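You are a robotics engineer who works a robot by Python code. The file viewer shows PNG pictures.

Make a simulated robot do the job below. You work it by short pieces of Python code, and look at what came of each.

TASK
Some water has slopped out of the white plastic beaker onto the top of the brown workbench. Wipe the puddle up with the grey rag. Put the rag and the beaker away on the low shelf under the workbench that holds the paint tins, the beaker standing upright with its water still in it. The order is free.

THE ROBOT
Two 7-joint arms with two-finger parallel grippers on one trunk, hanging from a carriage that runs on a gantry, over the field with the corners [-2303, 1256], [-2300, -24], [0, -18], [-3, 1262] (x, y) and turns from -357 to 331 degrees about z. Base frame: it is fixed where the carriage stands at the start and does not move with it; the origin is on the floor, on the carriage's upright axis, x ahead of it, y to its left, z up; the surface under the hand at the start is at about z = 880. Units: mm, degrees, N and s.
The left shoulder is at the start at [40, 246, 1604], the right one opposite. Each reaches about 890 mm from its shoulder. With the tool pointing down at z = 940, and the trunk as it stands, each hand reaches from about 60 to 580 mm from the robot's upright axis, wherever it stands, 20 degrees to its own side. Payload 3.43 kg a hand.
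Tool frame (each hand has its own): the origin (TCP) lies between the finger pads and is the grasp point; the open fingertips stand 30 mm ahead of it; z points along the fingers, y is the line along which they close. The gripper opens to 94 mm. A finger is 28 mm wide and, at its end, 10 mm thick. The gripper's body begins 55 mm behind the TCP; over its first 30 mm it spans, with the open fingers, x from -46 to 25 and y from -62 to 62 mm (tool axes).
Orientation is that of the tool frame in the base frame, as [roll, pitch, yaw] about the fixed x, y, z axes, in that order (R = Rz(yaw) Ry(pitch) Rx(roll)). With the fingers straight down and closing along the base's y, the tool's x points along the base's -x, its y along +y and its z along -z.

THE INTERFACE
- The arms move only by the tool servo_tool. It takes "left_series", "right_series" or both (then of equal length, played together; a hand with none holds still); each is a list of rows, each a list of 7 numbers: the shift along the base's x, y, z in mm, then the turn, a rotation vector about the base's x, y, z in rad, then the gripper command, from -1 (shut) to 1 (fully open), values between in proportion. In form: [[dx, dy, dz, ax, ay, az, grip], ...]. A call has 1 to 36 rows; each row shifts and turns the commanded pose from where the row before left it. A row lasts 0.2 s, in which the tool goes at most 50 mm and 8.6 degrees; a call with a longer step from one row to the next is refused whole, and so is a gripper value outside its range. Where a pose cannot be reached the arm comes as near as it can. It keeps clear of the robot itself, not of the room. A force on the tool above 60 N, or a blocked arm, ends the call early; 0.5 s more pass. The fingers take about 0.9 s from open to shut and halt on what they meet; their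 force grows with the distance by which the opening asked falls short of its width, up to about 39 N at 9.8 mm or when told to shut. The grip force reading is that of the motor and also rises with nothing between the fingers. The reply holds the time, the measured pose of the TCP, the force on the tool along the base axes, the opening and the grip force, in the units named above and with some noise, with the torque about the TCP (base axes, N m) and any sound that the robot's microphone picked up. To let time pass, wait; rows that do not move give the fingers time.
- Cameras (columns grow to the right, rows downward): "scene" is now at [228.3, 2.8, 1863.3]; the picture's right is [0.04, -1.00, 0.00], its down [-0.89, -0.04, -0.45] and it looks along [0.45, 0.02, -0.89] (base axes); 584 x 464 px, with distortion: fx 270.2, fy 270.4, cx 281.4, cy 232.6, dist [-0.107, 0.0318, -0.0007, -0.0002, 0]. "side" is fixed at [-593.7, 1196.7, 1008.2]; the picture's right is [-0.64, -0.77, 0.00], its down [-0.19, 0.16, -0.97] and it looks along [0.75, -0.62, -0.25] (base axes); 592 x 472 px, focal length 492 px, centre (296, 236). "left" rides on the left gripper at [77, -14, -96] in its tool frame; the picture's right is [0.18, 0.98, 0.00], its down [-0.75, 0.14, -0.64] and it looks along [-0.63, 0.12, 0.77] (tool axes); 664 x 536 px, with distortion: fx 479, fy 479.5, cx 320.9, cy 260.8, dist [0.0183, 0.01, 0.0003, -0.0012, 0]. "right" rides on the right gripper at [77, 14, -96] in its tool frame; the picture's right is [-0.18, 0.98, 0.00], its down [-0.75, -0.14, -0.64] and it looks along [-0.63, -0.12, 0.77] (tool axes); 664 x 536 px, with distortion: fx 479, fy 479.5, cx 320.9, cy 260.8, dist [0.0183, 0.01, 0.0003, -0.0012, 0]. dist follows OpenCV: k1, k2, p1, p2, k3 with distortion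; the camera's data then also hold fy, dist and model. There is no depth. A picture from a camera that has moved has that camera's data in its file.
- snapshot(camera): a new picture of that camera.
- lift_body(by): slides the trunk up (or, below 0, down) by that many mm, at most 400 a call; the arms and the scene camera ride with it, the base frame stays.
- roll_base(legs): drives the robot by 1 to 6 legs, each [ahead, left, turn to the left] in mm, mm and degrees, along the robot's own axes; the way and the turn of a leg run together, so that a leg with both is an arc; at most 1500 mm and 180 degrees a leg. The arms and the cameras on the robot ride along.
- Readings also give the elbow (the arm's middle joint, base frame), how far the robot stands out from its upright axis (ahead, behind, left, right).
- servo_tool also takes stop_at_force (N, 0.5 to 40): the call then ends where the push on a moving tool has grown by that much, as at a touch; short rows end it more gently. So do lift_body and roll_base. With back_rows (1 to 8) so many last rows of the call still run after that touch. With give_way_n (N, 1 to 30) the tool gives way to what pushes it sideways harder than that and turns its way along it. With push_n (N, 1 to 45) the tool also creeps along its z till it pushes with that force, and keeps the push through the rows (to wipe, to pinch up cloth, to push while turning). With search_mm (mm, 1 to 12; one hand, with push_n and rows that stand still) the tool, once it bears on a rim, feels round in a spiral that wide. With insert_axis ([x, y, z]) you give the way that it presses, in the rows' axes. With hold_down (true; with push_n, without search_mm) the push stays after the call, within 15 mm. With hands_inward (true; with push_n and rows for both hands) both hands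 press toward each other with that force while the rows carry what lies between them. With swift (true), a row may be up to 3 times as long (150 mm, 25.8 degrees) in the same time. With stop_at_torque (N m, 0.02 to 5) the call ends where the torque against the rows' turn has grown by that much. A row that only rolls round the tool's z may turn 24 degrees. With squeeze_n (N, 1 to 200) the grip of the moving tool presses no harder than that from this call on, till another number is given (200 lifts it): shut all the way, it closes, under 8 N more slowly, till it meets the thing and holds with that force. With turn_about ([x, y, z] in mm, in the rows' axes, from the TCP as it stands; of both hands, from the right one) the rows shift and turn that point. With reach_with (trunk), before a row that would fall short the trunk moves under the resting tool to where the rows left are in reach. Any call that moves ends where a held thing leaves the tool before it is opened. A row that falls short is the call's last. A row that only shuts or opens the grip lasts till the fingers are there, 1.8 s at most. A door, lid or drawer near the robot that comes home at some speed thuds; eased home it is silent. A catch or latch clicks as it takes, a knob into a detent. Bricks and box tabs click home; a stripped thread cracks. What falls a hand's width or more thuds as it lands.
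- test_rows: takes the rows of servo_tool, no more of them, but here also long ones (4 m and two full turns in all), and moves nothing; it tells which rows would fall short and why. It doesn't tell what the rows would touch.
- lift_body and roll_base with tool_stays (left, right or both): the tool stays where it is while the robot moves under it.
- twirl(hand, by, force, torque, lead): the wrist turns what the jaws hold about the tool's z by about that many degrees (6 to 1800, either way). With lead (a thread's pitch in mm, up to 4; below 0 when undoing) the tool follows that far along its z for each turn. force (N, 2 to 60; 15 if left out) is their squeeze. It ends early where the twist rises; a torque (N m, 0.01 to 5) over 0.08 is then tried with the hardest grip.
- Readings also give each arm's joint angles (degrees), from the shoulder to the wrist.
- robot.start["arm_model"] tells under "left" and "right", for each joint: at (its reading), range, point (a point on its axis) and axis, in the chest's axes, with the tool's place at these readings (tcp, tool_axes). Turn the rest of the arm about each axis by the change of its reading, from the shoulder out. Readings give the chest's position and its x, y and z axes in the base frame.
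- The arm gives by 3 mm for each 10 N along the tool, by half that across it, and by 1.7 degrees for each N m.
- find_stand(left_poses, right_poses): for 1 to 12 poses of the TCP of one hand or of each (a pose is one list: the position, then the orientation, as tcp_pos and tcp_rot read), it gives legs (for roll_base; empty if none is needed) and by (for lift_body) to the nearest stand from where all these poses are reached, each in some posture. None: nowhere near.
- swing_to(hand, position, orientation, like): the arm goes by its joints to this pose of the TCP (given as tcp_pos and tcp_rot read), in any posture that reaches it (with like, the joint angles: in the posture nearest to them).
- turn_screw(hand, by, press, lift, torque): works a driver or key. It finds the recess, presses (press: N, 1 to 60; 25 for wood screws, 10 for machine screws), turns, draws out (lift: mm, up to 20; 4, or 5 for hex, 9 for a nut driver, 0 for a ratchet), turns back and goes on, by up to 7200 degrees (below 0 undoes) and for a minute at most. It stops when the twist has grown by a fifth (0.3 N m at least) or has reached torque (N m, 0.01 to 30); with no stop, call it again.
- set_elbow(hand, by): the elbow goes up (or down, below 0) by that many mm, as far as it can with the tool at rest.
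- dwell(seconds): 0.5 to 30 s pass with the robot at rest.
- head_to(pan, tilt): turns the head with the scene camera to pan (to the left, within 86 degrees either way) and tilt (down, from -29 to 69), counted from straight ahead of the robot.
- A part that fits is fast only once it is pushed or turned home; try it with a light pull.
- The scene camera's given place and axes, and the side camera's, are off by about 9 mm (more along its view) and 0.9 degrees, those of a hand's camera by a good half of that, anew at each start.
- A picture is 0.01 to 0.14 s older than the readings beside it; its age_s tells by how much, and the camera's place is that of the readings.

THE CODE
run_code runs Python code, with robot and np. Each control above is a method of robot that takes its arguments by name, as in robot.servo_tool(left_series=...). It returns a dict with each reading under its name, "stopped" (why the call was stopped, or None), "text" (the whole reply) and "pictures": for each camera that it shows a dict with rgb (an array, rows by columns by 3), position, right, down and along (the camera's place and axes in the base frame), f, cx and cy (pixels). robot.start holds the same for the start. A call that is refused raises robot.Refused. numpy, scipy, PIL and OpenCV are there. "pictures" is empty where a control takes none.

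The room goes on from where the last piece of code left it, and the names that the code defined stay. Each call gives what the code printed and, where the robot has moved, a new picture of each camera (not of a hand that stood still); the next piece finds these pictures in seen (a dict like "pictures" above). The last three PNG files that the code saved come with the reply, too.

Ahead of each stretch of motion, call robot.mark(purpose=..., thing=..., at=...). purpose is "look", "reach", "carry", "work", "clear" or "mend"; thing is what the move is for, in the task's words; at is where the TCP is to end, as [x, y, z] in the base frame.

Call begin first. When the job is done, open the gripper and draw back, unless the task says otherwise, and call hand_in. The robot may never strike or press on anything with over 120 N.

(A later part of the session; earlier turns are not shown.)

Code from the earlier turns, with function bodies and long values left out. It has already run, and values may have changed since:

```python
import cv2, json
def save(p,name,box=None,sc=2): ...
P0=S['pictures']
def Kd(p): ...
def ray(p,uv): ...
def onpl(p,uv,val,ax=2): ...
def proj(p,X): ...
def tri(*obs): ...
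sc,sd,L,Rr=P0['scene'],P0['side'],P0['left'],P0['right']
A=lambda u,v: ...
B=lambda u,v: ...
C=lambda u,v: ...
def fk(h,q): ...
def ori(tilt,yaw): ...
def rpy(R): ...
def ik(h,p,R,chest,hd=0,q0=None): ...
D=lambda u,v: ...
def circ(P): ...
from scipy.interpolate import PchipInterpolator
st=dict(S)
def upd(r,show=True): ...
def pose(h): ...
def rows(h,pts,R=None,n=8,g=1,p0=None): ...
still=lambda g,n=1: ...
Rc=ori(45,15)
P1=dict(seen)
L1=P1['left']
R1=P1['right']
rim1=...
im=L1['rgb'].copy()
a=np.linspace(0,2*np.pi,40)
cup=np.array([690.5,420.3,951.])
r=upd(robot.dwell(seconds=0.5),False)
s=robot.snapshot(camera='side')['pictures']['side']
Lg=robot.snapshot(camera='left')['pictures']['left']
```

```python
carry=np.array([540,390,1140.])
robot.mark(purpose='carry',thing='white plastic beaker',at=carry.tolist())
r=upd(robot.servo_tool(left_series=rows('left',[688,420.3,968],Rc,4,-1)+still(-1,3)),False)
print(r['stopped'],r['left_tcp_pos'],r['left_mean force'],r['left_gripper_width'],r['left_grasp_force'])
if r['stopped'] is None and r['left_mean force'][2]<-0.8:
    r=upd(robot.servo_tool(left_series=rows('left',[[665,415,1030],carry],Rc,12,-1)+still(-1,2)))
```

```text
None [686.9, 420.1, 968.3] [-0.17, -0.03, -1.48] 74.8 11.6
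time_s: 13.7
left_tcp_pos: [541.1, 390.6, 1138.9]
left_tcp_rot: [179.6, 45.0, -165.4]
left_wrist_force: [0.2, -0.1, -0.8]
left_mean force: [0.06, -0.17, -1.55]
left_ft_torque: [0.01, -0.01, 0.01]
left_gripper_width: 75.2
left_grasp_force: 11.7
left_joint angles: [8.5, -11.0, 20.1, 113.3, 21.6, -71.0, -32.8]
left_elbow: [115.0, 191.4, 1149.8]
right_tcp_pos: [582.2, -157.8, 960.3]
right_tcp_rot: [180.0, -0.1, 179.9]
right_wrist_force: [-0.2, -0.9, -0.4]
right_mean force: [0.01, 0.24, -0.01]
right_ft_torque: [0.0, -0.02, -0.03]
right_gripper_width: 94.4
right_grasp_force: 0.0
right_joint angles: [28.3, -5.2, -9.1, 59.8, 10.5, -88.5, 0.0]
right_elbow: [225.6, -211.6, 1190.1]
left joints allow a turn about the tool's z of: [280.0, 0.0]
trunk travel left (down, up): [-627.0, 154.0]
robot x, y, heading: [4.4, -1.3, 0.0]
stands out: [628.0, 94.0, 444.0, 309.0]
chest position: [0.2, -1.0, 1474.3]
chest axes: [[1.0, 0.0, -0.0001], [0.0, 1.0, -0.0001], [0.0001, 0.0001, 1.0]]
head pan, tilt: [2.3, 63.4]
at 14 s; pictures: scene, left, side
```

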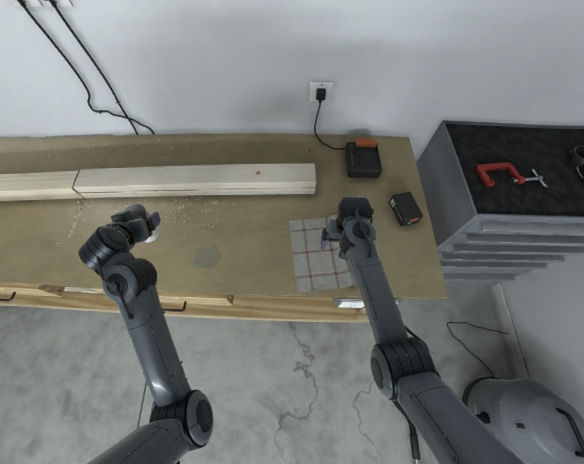

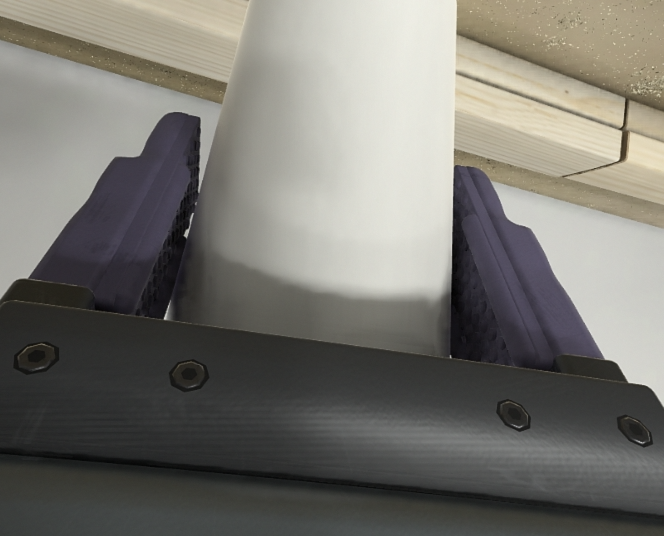

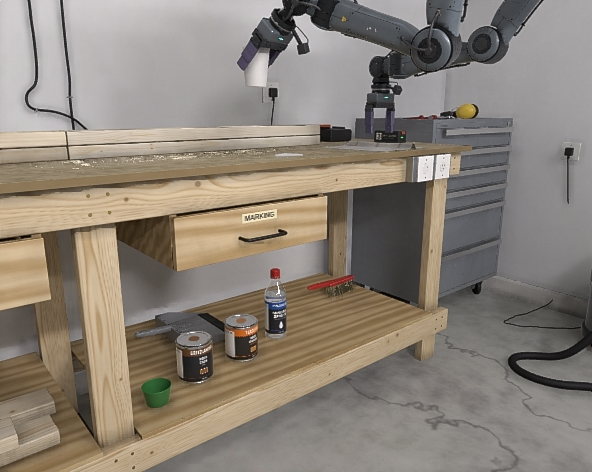

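```python
P2=dict(seen)
Rg=ori(0,10)
robot.mark(purpose='reach',thing='grey rag',at=[592,-178,909])
r=upd(robot.servo_tool(right_series=rows('right',[[590,-175,942],[592,-178,921]],Rg,5)),False)
print(r['stopped'],r['right_tcp_pos'],r['right_wrist_force'])
r=upd(robot.servo_tool(right_series=[[0,0,-2,0,0,0,1]]*11,stop_at_force=3))
```

```text
None [592.8, -178.0, 921.7] [-1.4, -0.1, -0.1]
time_s: 17.1
left_tcp_pos: [541.5, 390.6, 1138.7]
left_tcp_rot: [179.6, 45.1, -165.3]
left_wrist_force: [-0.6, 0.0, -1.2]
left_ft_torque: [0.03, 0.01, 0.01]
left_gripper_width: 75.2
left_grasp_force: 11.4
left_joint angles: [8.5, -11.0, 20.2, 113.2, 21.6, -70.9, -32.8]
left_elbow: [116.5, 193.5, 1147.6]
right_tcp_pos: [592.0, -178.9, 912.4]
right_tcp_rot: [-179.9, 0.2, -170.1]
right_wrist_force: [0.2, -0.2, 1.8]
right_ft_torque: [0.02, 0.02, -0.01]
right_gripper_width: 94.4
right_grasp_force: 0.1
right_joint angles: [32.1, -4.3, -5.5, 46.2, 3.6, -78.2, -6.6]
right_elbow: [246.3, -218.8, 1203.3]
right joints allow a turn about the tool's z of: [250.0, -240.0]
trunk travel left (down, up): [-627.0, 154.0]
robot x, y, heading: [4.4, -1.3, 0.0]
stands out: [640.0, 94.0, 444.0, 308.0]
chest position: [0.3, -1.0, 1474.3]
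chest axes: [[1.0, 0.0, 0.0], [0.0, 1.0, 0.0], [0.0, 0.0, 1.0]]
head pan, tilt: [2.3, 63.4]
stopped in row 7 (right hand): the force on the tool changed by as much as was asked; the commanded pose now lies on the row's line, as far along as the tool got
at 17 s; pictures: scene, right, side
```

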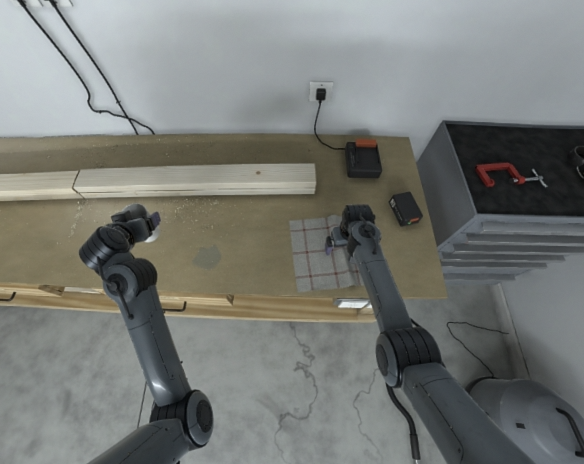

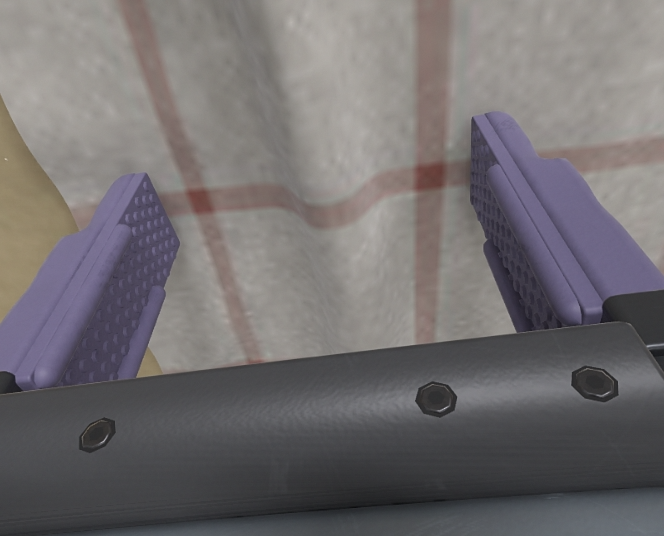

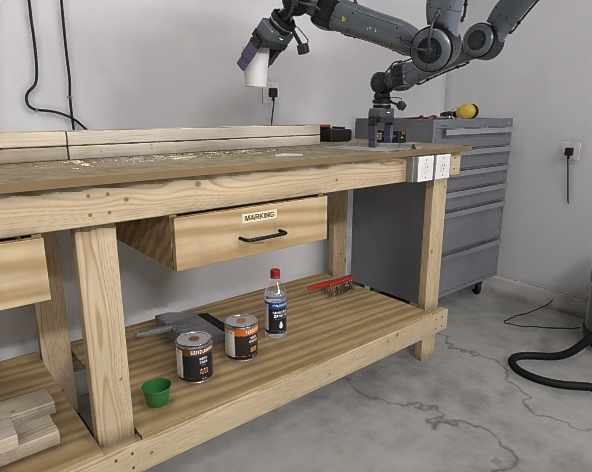

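```python
r=upd(robot.servo_tool(right_series=still(-1,3),push_n=3))
```

```text
time_s: 22.8
left_tcp_pos: [541.6, 390.6, 1138.8]
left_tcp_rot: [179.6, 45.1, -165.3]
left_wrist_force: [0.4, 0.0, -0.9]
left_mean force: [-0.1, -0.13, -1.31]
left_ft_torque: [0.03, -0.01, -0.04]
left_gripper_width: 75.2
left_grasp_force: 12.1
left_joint angles: [8.5, -11.0, 20.2, 113.2, 21.6, -70.9, -32.8]
left_elbow: [116.5, 193.5, 1147.6]
right_tcp_pos: [592.0, -179.1, 912.2]
right_tcp_rot: [-180.0, 0.1, -170.1]
right_wrist_force: [-0.3, -0.2, 2.8]
right_mean force: [-0.34, 0.05, 2.82]
right_ft_torque: [0.01, 0.01, -0.01]
right_gripper_width: 6.3
right_grasp_force: 18.4
right_joint angles: [32.2, -4.3, -5.5, 46.0, 3.5, -78.2, -6.5]
right_elbow: [246.6, -215.2, 1201.7]
right joints allow a turn about the tool's z of: [240.0, -240.0]
trunk travel left (down, up): [-627.0, 154.0]
robot x, y, heading: [4.4, -1.3, 0.0]
stands out: [640.0, 94.0, 444.0, 308.0]
chest position: [0.3, -1.1, 1474.3]
chest axes: [[1.0, 0.0, 0.0001], [0.0, 1.0, -0.0001], [-0.0001, 0.0001, 1.0]]
head pan, tilt: [2.3, 63.4]
at 23 s; pictures: scene, right, side
```

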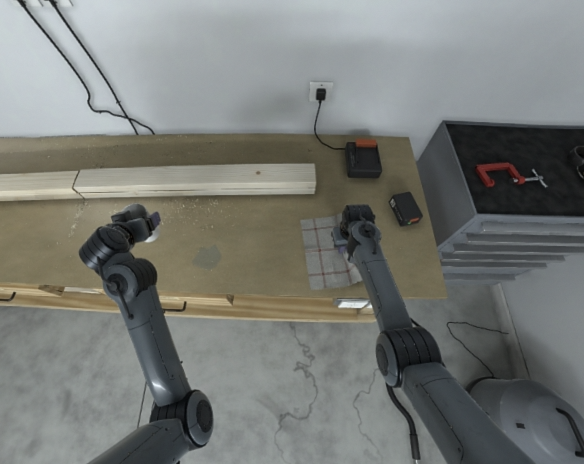

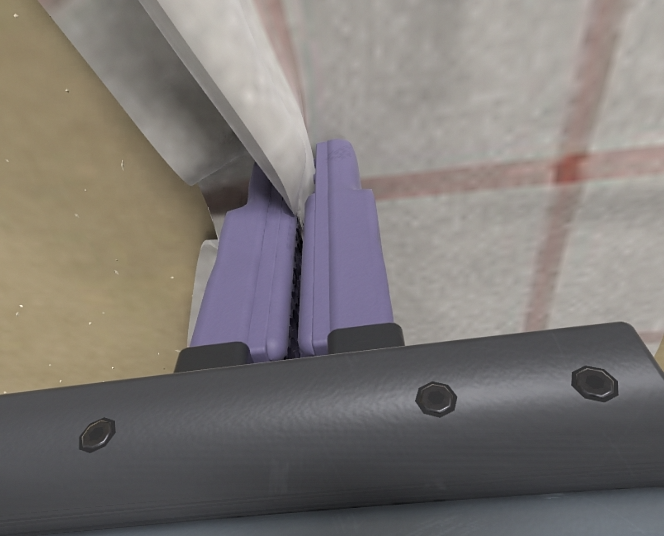

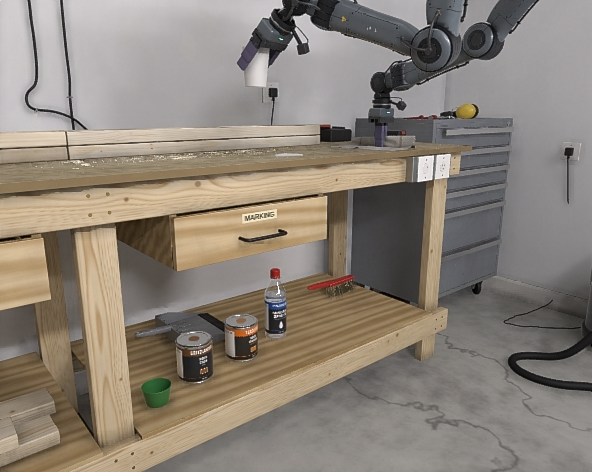

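```python
def puddle_mask(p,box=(480,640,180,370),z=881):
    xs=np.arange(box[1],box[0],-1.);ys=np.arange(box[3],box[2],-1.)
    X,Y=np.meshgrid(xs,ys,indexing='ij')
    uv=proj(p,np.c_[X.ravel(),Y.ravel(),np.full(X.size,z)]).reshape(*X.shape,2).astype(np.float32)
    im=cv2.remap(p['rgb'],uv[...,0],uv[...,1],cv2.INTER_CUBIC)
    return im,X,Y
for p in (P0['scene'],P2['scene']):
    im,X,Y=puddle_mask(p);d=im[...,0].astype(float)-im[...,2];d=cv2.GaussianBlur(d,(0,0),2)
    m=d<(np.median(d)+d.min())/2
    print(X[m].mean(),Y[m].mean(),X[m].min(),X[m].max(),Y[m].min(),Y[m].max())
robot.mark(purpose='carry',thing='grey rag',at=[560,170,1060])
r=upd(robot.servo_tool(right_series=rows('right',[[588,-178,970],[560,-170,1060]],Rg,8,-1)),False)
print(r['stopped'],r['right_tcp_pos'],r['right_gripper_width'],r['right_grasp_force'])
if r['stopped'] is None and r['right_gripper_width']>2:
    r=upd(robot.roll_base(legs=[[0,350,0]]))
```

```text
551.6120793787748 266.1653149266609 510.0 597.0 223.0 315.0
551.0464667718744 267.6964755391899 511.0 596.0 224.0 317.0
None [559.4, -171.2, 1058.5] 6.3 17.8
time_s: 30.1
left_tcp_pos: [540.5, 730.6, 1139.7]
left_tcp_rot: [179.6, 45.1, -165.3]
left_wrist_force: [-0.5, 0.2, -1.7]
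left_ft_torque: [0.0, -0.02, -0.02]
left_gripper_width: 75.2
left_grasp_force: 11.1
left_joint angles: [7.0, -8.4, 19.1, 113.4, 16.6, -71.4, -25.5]
left_elbow: [109.9, 549.8, 1142.2]
right_tcp_pos: [558.5, 171.4, 1058.7]
right_tcp_rot: [-179.9, 0.0, -169.9]
right_wrist_force: [0.3, 0.1, -0.1]
right_ft_torque: [0.03, 0.02, -0.02]
right_gripper_width: 6.3
right_grasp_force: 17.6
right_joint angles: [26.9, -9.5, 7.9, 77.7, -42.4, -107.9, 28.1]
right_elbow: [216.7, 145.8, 1187.0]
trunk travel left (down, up): [-627.0, 154.0]
robot x, y, heading: [-2.2, 347.0, 0.1]
stands out: [613.0, 94.0, 444.0, 312.0]
chest position: [-0.8, 340.4, 1473.0]
chest axes: [[1.0, 0.0001, -0.0001], [-0.0001, 1.0, 0.0001], [0.0001, -0.0001, 1.0]]
head pan, tilt: [2.3, 63.4]
at 30 s; pictures: scene, right, left, side
```

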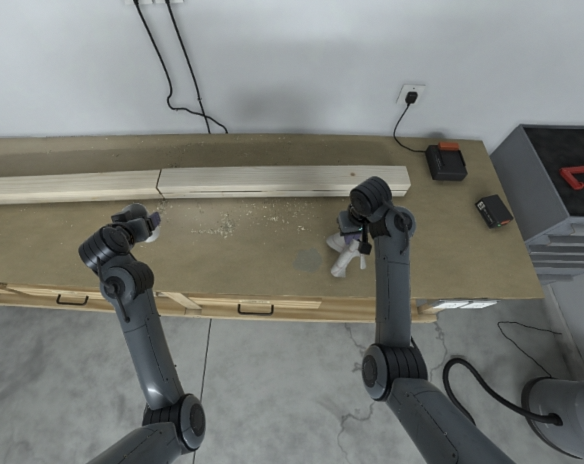

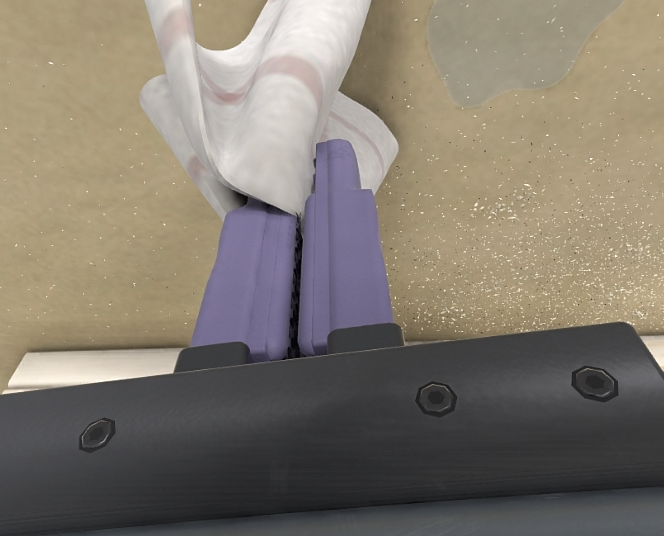

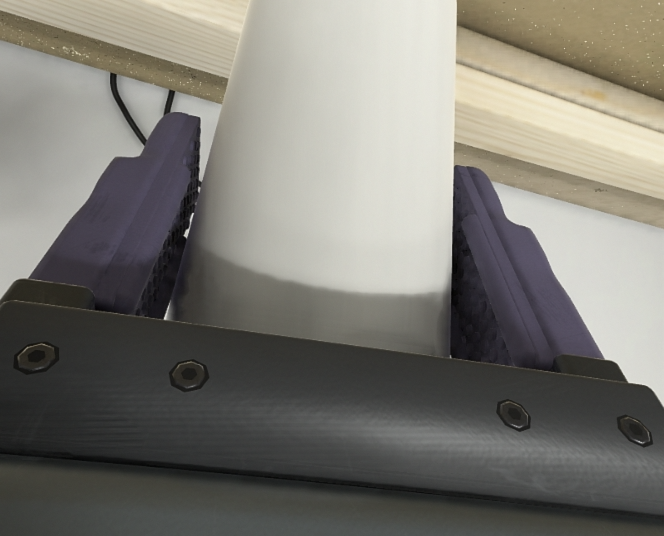

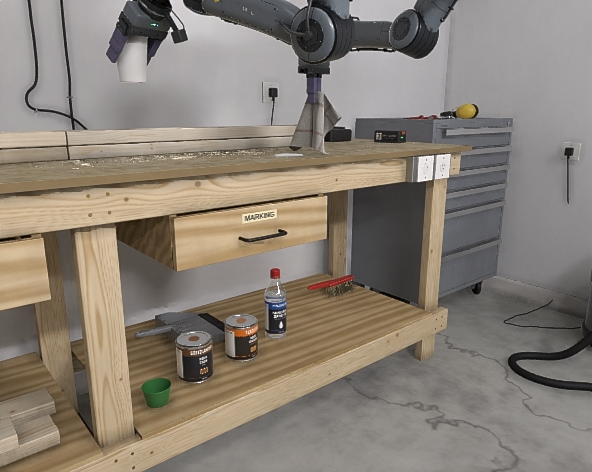

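```python
P3=dict(seen)
ims=[puddle_mask(p,(450,680,150,400))[0] for p in (P2['scene'],P3['scene'],P3['right'])]
for im in ims:
    for x in range(500,680,50):
        for y in range(200,400,50): cv2.circle(im,(400-y,680-x),1,(255,0,0),-1)
save(np.hstack(ims),'a.png',None,2)
save(P3['side'],'b.png',(250,60,380,180),7)
print([onpl(P3['right'],u,881) for u in [(462,108),(428,35),(555,84),(622,2)]])
for dz in (60,90,110):
  for p in ([600,335,912],[505,215,912],[555,270,1100]):print(dz,ik('right',p,ori(0,10),np.array([0,341,1473-dz]),q0=st['right_joint angles']))
```

```text
[array([594.6, 252.8, 881. ]), array([554.3, 227.3, 881. ]), array([581.4, 303. , 881. ]), array([540.6, 323.8, 881. ])]
60 (array([ 43.7, -13.7, -18.4,  34.4, -17.6, -79.3,  30. ]), 0.0, array([ 287.4,  184.8, 1197.4]), array([ 600. ,  334.9, 1102. ]))
60 (array([ 16.9,  -5.7,  -4.2,  77.7, -40.4, -96.5,  35.8]), 0.0, array([ 167.7,  130.7, 1099.6]), array([ 505. ,  214.9, 1102. ]))
60 (array([  31.2,  -10. ,  -15.9,   84.2,   -0.1, -115. ,    8.8]), 15.9, array([ 238. ,  162.3, 1144.6]), array([ 556.3,  270.4, 1280.1]))
90 (array([ 42.1, -13.3, -16.8,  42.1, -22.3, -85.5,  33.5]), 0.0, array([ 281.9,  181.5, 1159.9]), array([ 600. ,  334.9, 1102. ]))
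90 (array([  16.8,   -8.8,   -0.6,   82. ,  -42.5, -102.2,   35. ]), 0.0, array([ 166.9,  147.1, 1071.6]), array([ 505. ,  214.9, 1102. ]))
90 (array([  32.8,  -10.5,  -15.7,   84.8,   -0. , -115. ,    8.8]), 34.2, array([ 245.1,  164.7, 1120.6]), array([ 558.3,  271.1, 1268.9]))
110 (array([ 41.5, -13.5, -15.2,  46. , -24.9, -89.2,  35.2]), 0.0, array([ 279.7,  181.9, 1137.7]), array([ 600. ,  334.9, 1102. ]))
110 (array([  17. ,  -10.9,    1.3,   84.7,  -43.1, -105.9,   33.9]), 0.0, array([ 167.4,  158.2, 1053.9]), array([ 505. ,  214.9, 1102. ]))
110 (array([  34. ,  -10.8,  -15.5,   85. ,   -0. , -115. ,    8.8]), 46.2, array([ 250.4,  166.4, 1105.4]), array([ 560. ,  271.6, 1261.8]))
at 30 s; pictures: a.png, b.png
```

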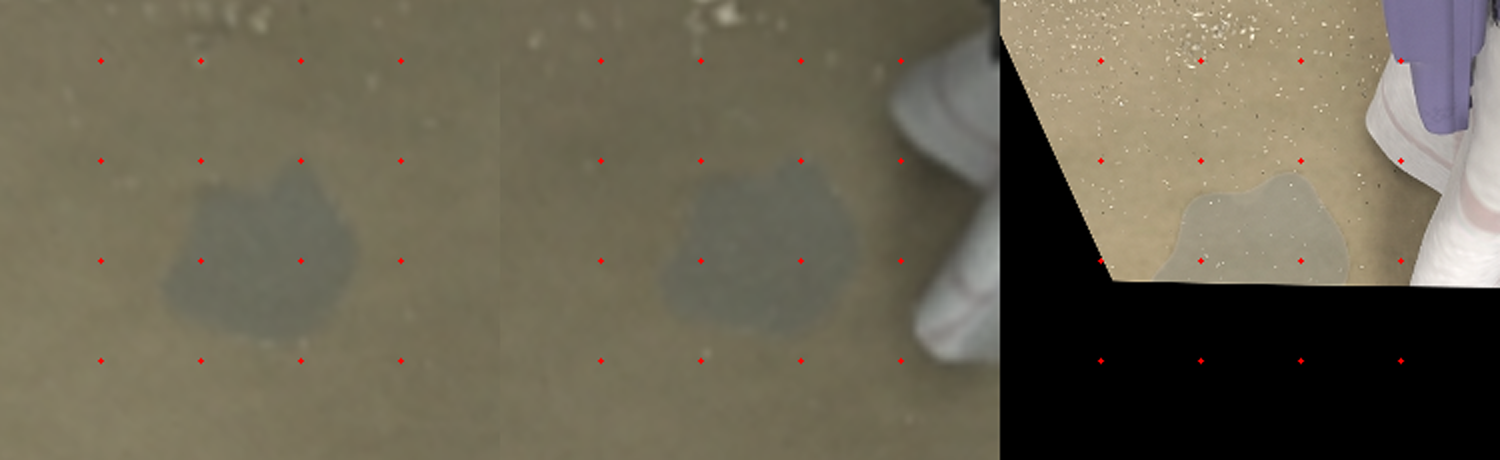

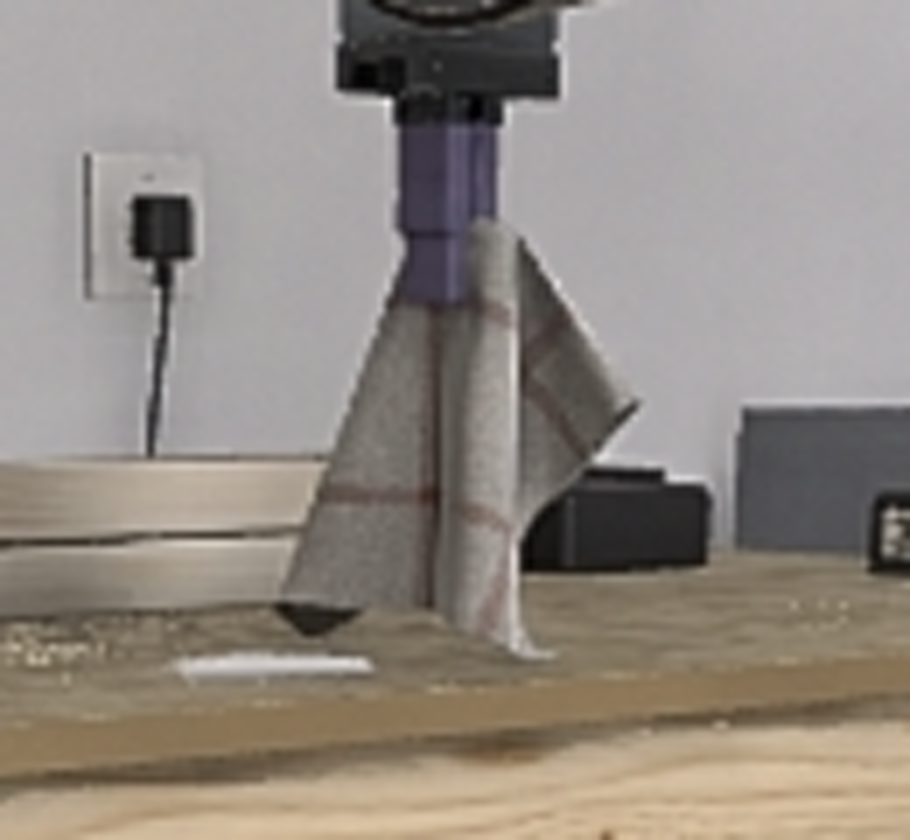

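```python
robot.mark(purpose='carry',thing='grey rag',at=[580,228,915])
r=upd(robot.lift_body(by=-75),False);print(r['stopped'],r['right_tcp_pos'])
r=upd(robot.servo_tool(right_series=rows('right',[578,222,936],Rg,6,-1)),False);print(r['stopped'],r['right_tcp_pos'],r['right_wrist_force'])
r=upd(robot.servo_tool(right_series=[[0.2,0.6,-3,0,0,0,-1]]*9,stop_at_force=4))
```

```text
None [559.2, 170.3, 984.7]
None [577.9, 221.9, 935.2] [0.9, 0.7, 1.0]
time_s: 36.7
left_tcp_pos: [539.6, 729.9, 1064.1]
left_tcp_rot: [179.6, 45.1, -165.3]
left_wrist_force: [1.2, 0.7, -1.5]
left_ft_torque: [0.01, 0.02, -0.05]
left_gripper_width: 75.2
left_grasp_force: 11.6
left_joint angles: [7.0, -8.5, 19.1, 113.4, 16.5, -71.4, -25.5]
left_elbow: [108.2, 546.0, 1069.1]
right_tcp_pos: [578.9, 227.0, 916.0]
right_tcp_rot: [-179.8, 0.1, -169.9]
right_wrist_force: [0.5, 0.3, 1.6]
right_ft_torque: [-0.02, -0.01, -0.03]
right_gripper_width: 6.3
right_grasp_force: 18.5
right_joint angles: [31.4, -5.2, -6.9, 59.6, -36.0, -91.5, 34.6]
right_elbow: [236.4, 128.3, 1126.7]
right joints allow a turn about the tool's z of: [230.0, -320.0]
trunk travel left (down, up): [-552.0, 229.0]
robot x, y, heading: [-2.2, 347.4, 0.1]
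stands out: [633.0, 94.0, 444.0, 309.0]
chest position: [-0.8, 340.4, 1398.3]
chest axes: [[1.0, 0.0001, 0.0001], [-0.0001, 1.0, -0.0002], [-0.0001, 0.0002, 1.0]]
head pan, tilt: [2.3, 63.4]
stopped in row 9 (right hand): the force on the tool changed by as much as was asked; the commanded pose now lies on the row's line, as far along as the tool got
at 37 s; pictures: scene, right, left, side
```

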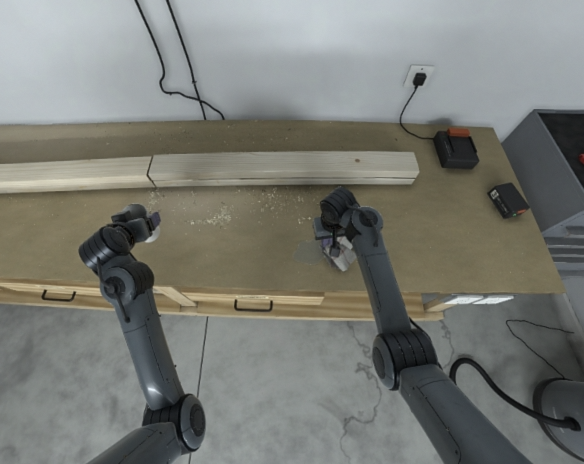

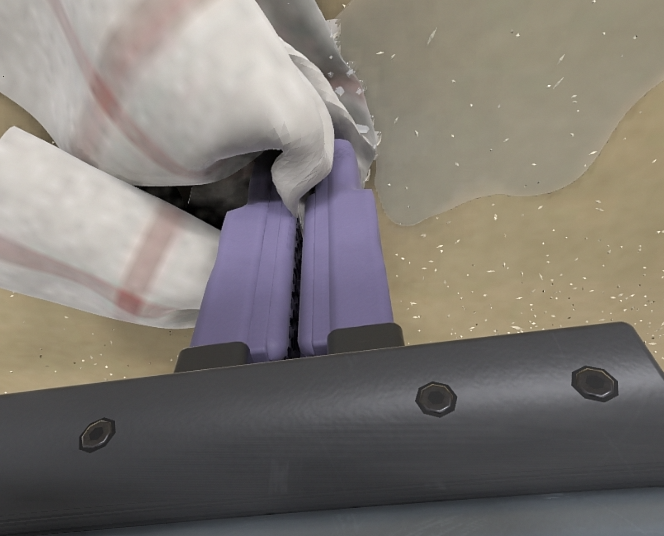

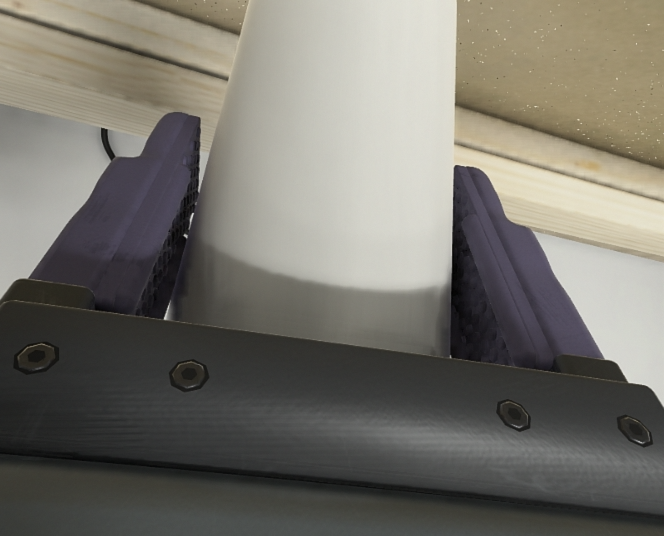

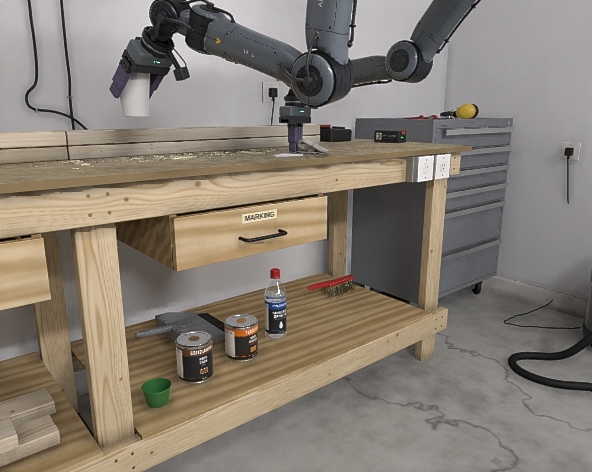

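```python
def wipe(pts,step=10):
    p=pose('right')[0][:2]
    P=np.vstack([p,pts]);d=np.r_[0,np.cumsum(np.linalg.norm(np.diff(P,axis=0),axis=1))]
    n=min(36,int(np.ceil(d[-1]/step)))
    Q=PchipInterpolator(d,P)(np.linspace(0,d[-1],n+1))
    return [[*map(float,q),0,0,0,0,-1] for q in np.diff(Q,axis=0)]
rw=wipe([[586,255],[583,322],[572,337],[561,322],[560,212]],8)
print(robot.test_rows(right_series=rw)['text'])
robot.mark(purpose='work',thing='puddle',at=[560,212,915])
r=upd(robot.servo_tool(right_series=rw,push_n=5))
```

```text
every row is in reach
time_s: 43.3
left_tcp_pos: [539.7, 730.5, 1064.5]
left_tcp_rot: [179.6, 45.1, -165.4]
left_wrist_force: [0.2, 0.3, -1.5]
left_ft_torque: [0.01, 0.01, 0.03]
left_gripper_width: 75.2
left_grasp_force: 12.1
left_joint angles: [7.0, -8.5, 19.1, 113.4, 16.5, -71.4, -25.5]
left_elbow: [108.2, 546.0, 1069.1]
right_tcp_pos: [560.1, 214.0, 913.4]
right_tcp_rot: [179.9, 0.4, -169.9]
right_wrist_force: [0.0, 3.3, 6.7]
right_ft_torque: [0.03, 0.0, 0.0]
right_gripper_width: 6.3
right_grasp_force: 18.1
right_joint angles: [26.8, -5.1, -4.9, 66.3, -35.4, -93.9, 31.8]
right_elbow: [219.6, 130.7, 1112.3]
right joints allow a turn about the tool's z of: [240.0, -320.0]
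trunk travel left (down, up): [-552.0, 229.0]
robot x, y, heading: [-2.2, 347.4, 0.1]
stands out: [615.0, 94.0, 444.0, 308.0]
chest position: [-0.7, 340.8, 1398.4]
chest axes: [[1.0, 0.0001, 0.0003], [-0.0001, 1.0, 0.0002], [-0.0003, -0.0002, 1.0]]
head pan, tilt: [2.3, 63.4]
at 43 s; pictures: scene, right, side
```

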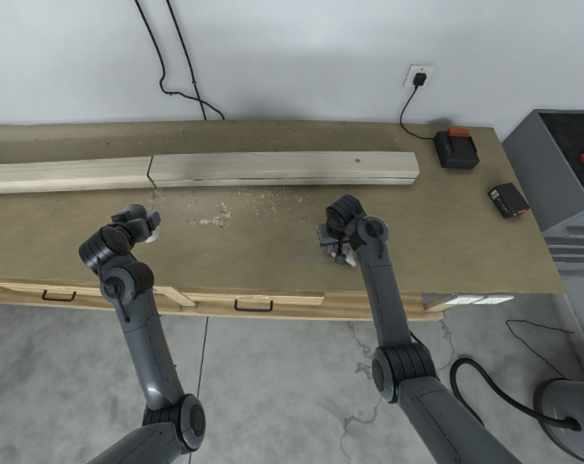

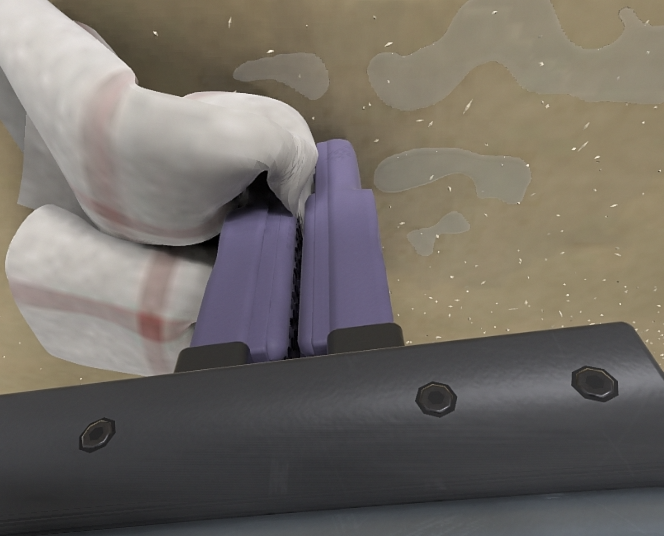

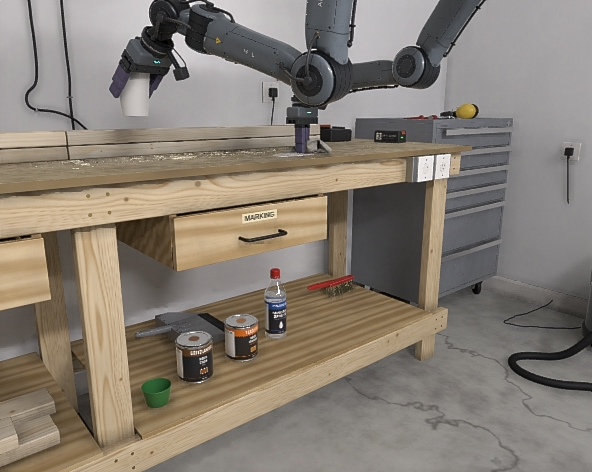

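```python
def wmap(ps,name='a.png',box=(450,680,150,400),sc=3):
    ims=[puddle_mask(p,box)[0] for p in ps]
    for im in ims:
        for x in range(450,800,50):
            for y in range(0,600,50): cv2.circle(im,(box[3]-y,box[1]-x),1,(255,0,0) if (x,y)!=(550,250) else (0,0,255),-1)
    save(np.hstack(ims),name,None,sc)
P4=dict(seen);wmap([seen['scene'],seen['right']])
save(seen['side'],'b.png',(250,110,360,175),8)
```

```text
at 43 s; pictures: a.png, b.png
```

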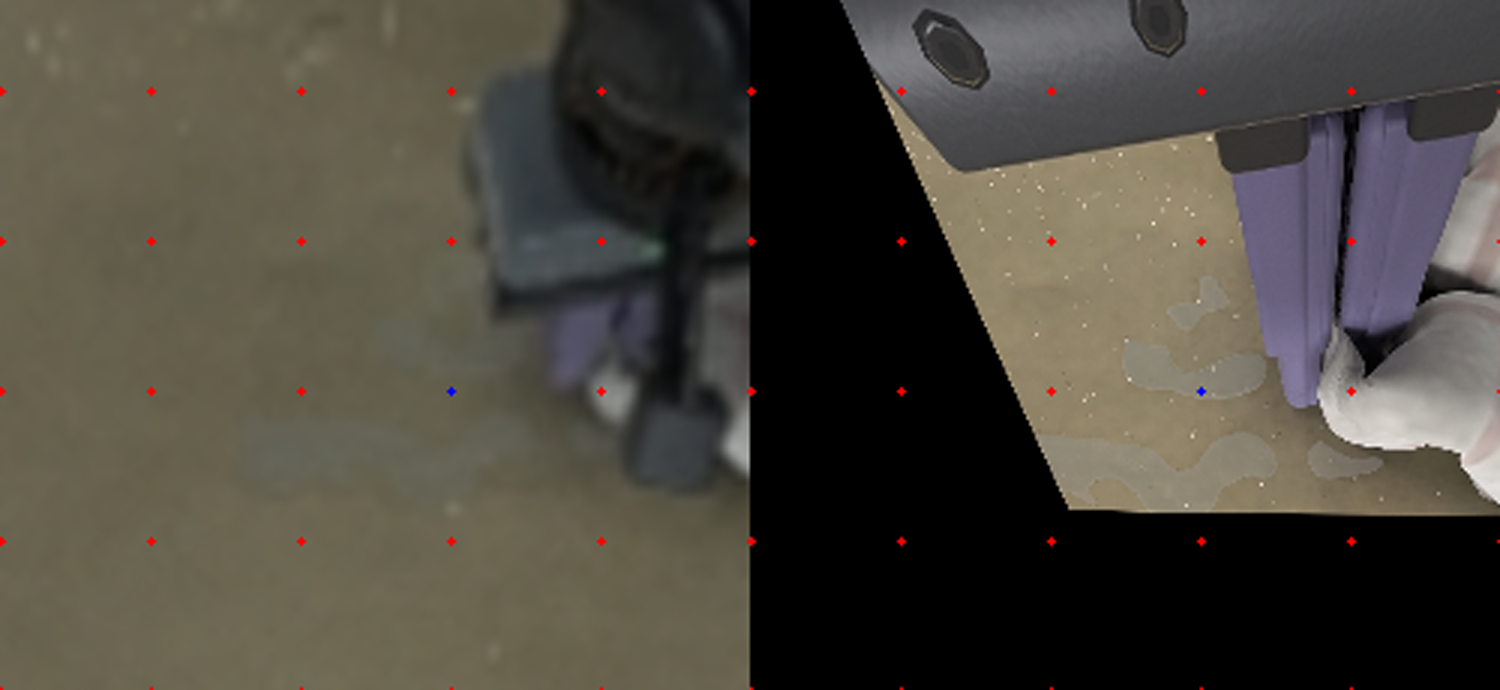

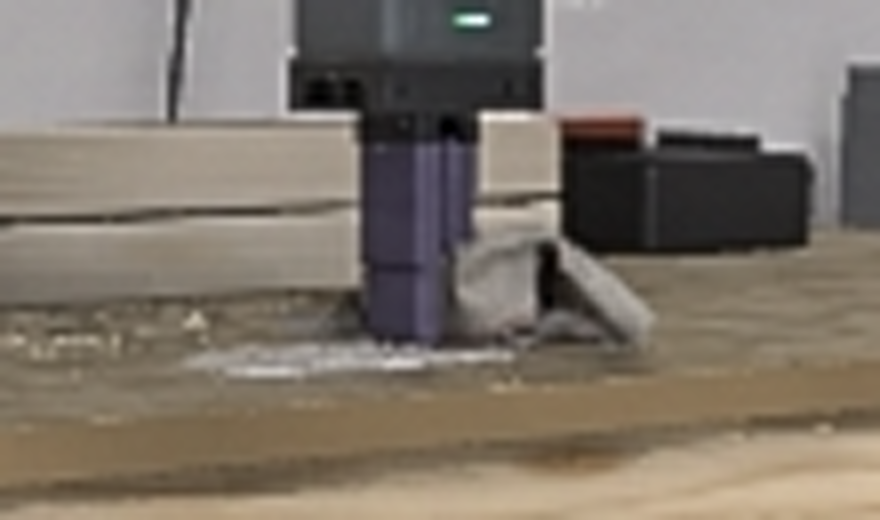

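```python
rw=wipe([[548,196],[530,192],[521,215],[518,300],[522,400]],7)
t=robot.test_rows(right_series=rw)['text'];print(t)
if 'every row' in t:
    robot.mark(purpose='work',thing='puddle',at=[522,400,913])
    r=upd(robot.servo_tool(right_series=rw,push_n=5),False)
    print(r['stopped'],r['right_tcp_pos'],r['right_wrist_force'],r['right_gripper_width'],r['right_joint angles'])
    wmap([robot.snapshot(camera=c)['pictures'][c] for c in ('scene','right')],box=(450,680,130,430),sc=2.5)
    save(robot.snapshot(camera='side')['pictures']['side'],'b.png',(230,110,360,175),8)
```

```text
every row is in reach
None [520.7, 395.7, 911.8] [0.0, -3.4, 5.3] 6.3 [30.8, -15.1, -24.7, 55.6, -27.8, -89.4, 46.5]
at 51 s; pictures: scene, right, side, a.png, b.png
```

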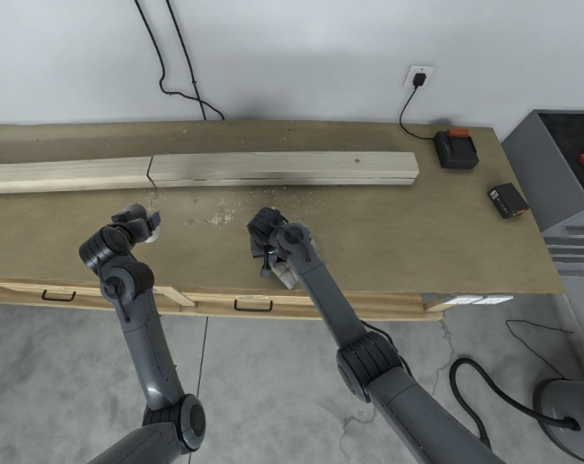

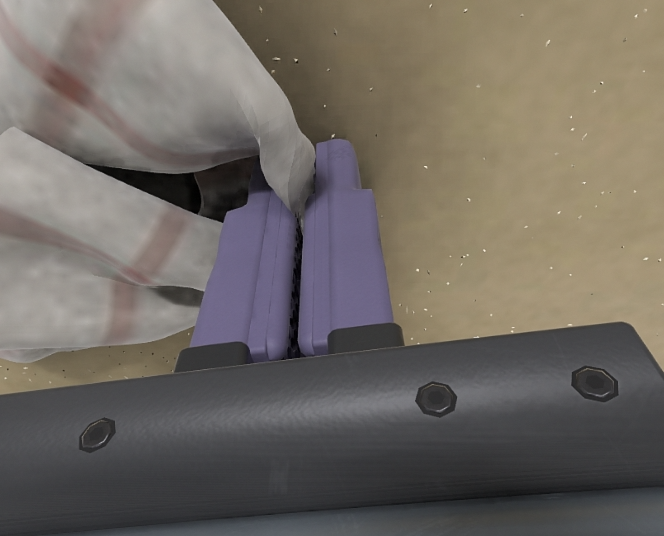

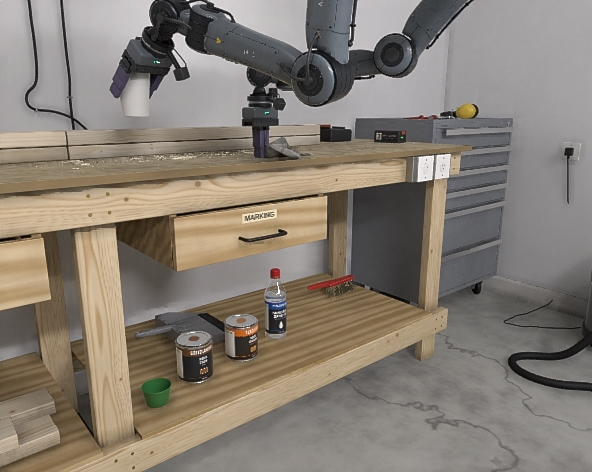

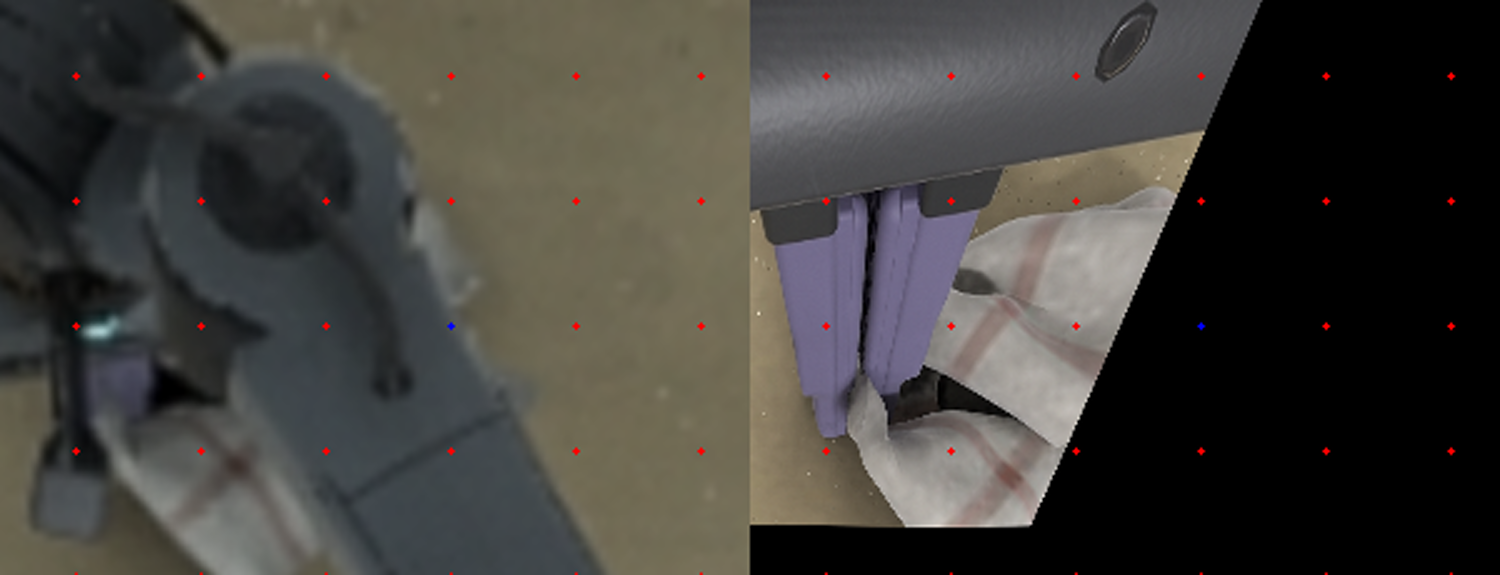

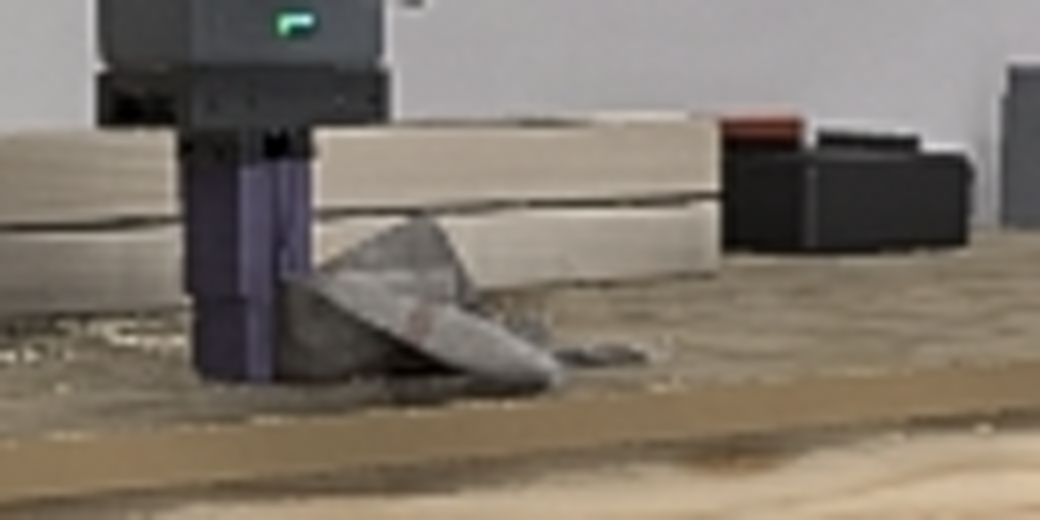

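```python
rw=wipe([[536,392],[545,365],[548,280],[545,190]],7)
robot.mark(purpose='work',thing='puddle',at=[545,190,913])
r=upd(robot.servo_tool(right_series=rw,push_n=5),False)
print(r['stopped'],r['right_tcp_pos'],r['right_wrist_force'],r['right_gripper_width'],r['right_joint angles'])
def chk():
    wmap([robot.snapshot(camera=c)['pictures'][c] for c in ('scene','right')],box=(450,680,130,430),sc=2.5)
    save(robot.snapshot(camera='side')['pictures']['side'],'b.png',(230,110,360,175),8)
chk()
```

```text
None [545.6, 194.2, 912.1] [-0.2, 2.6, 3.6] 6.3 [23.6, -4.7, -1.7, 70.7, -38.8, -95.5, 32.0]
at 58 s; pictures: scene, right, side, a.png, b.png
```

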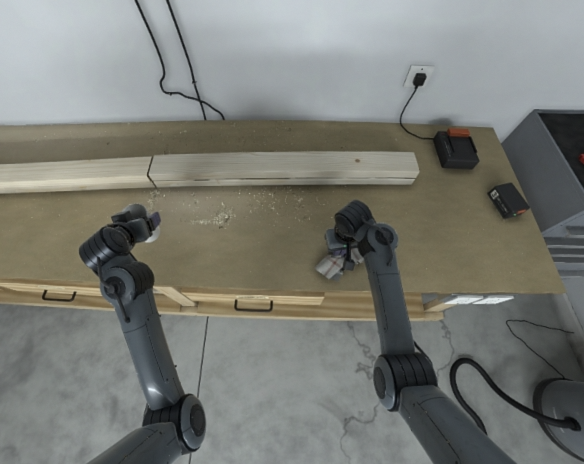

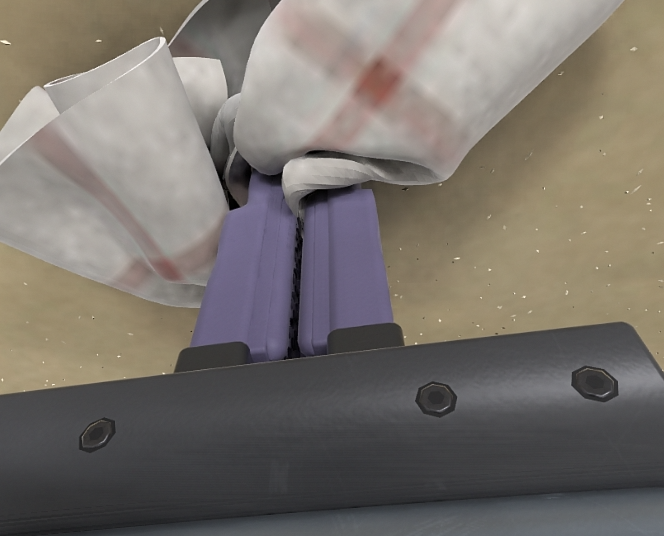

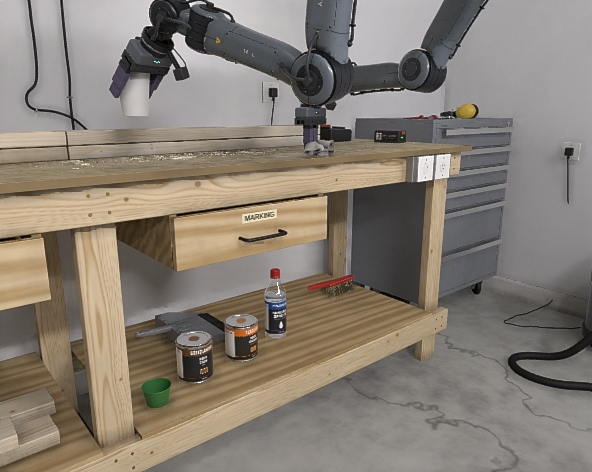

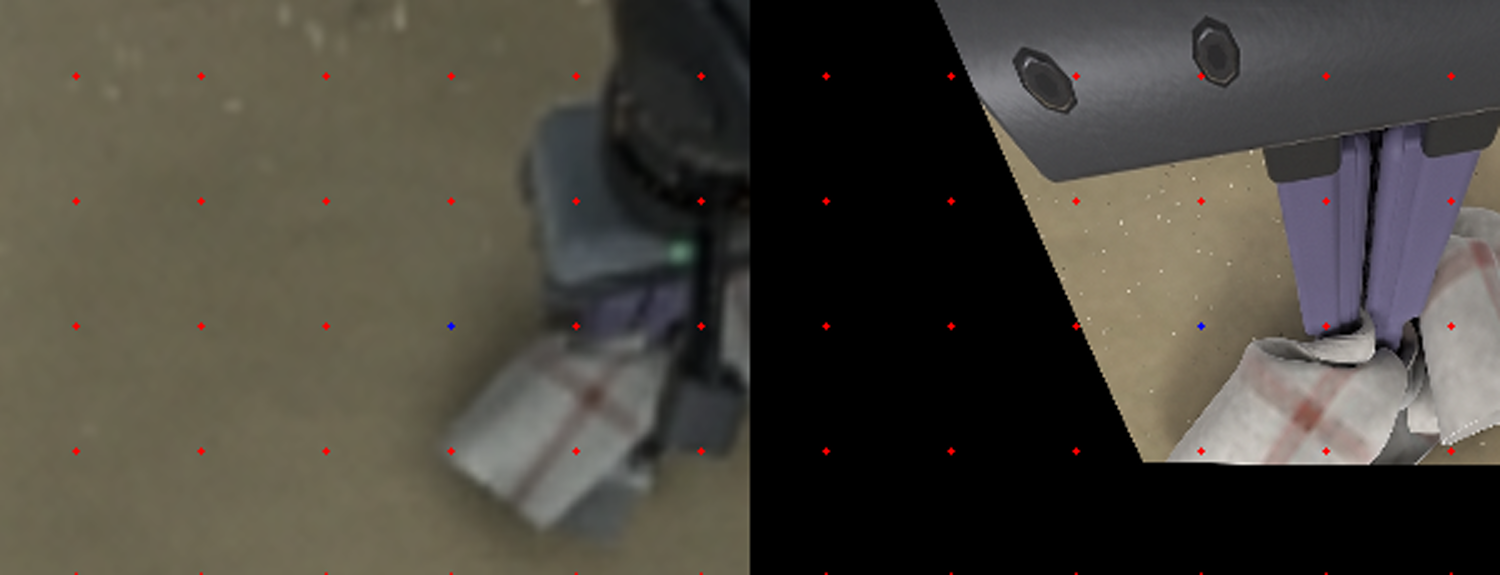

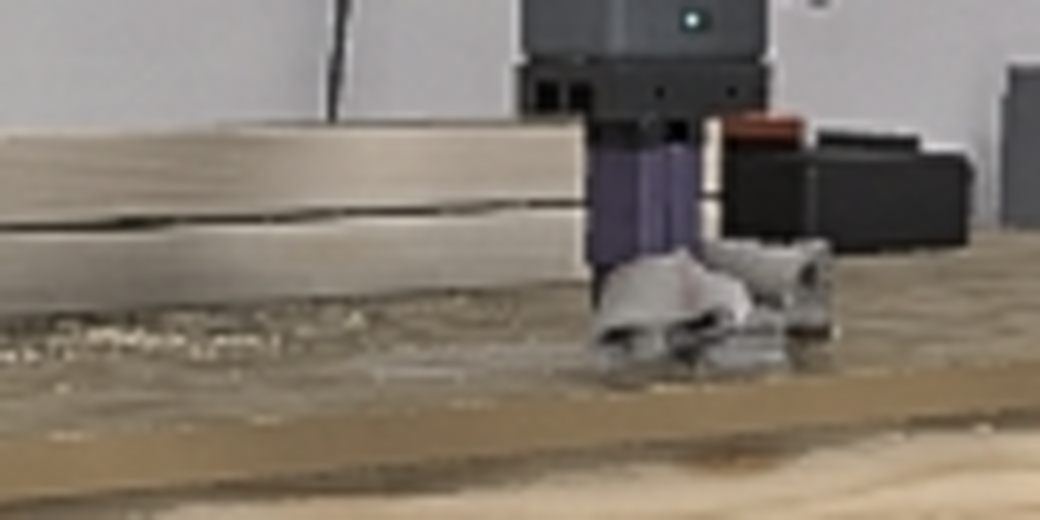

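```python
def avg(c,n=6):
    ps=[robot.snapshot(camera=c)['pictures'][c] for _ in range(n)]
    p=dict(ps[0]);p['rgb']=np.mean([q['rgb'].astype(float) for q in ps],0).round().astype(np.uint8);return p
sa=avg('side');sca=avg('scene')
ref=np.mean([q['side']['rgb'].astype(float) for q in (P0,P1,P2)],0).astype(np.uint8)
bx=(240,140,340,168)
cr=lambda a:a[bx[1]:bx[3],bx[0]:bx[2]]
save(np.vstack([cr(ref),cr(P4['side']['rgb']),cr(sa['rgb'])]),'a.png',None,12)
def enh(p,box=(440,680,100,450)):
    im=puddle_mask(p,box)[0].astype(float);d=cv2.GaussianBlur(im[...,2]/(im[...,0]+1),(0,0),1.5)
    d=np.clip((d-np.median(d))*1200+90,0,255).astype(np.uint8);o=np.dstack([d]*3)
    for x in range(450,800,50):
        for y in range(0,600,50): cv2.circle(o,(box[3]-y,box[1]-x),1,(255,0,0) if (x,y)!=(550,250) else (0,0,255),-1)
    return o
save(np.hstack([enh(P4['scene']),enh(sca)]),'b.png',None,2)
print(proj(sd,[[540,324,881],[505,265,881],[554,227,881],[595,253,881],[581,303,881],[520,320,881],[520,350,881]]))
```

```text
[[278.4 154.7]
 [301.9 154.4]
 [301.  152.5]
 [285.8 152.1]
 [275.6 153.3]
 [283.8 155.1]
 [275.4 155.7]]
at 58 s; pictures: a.png, b.png
```

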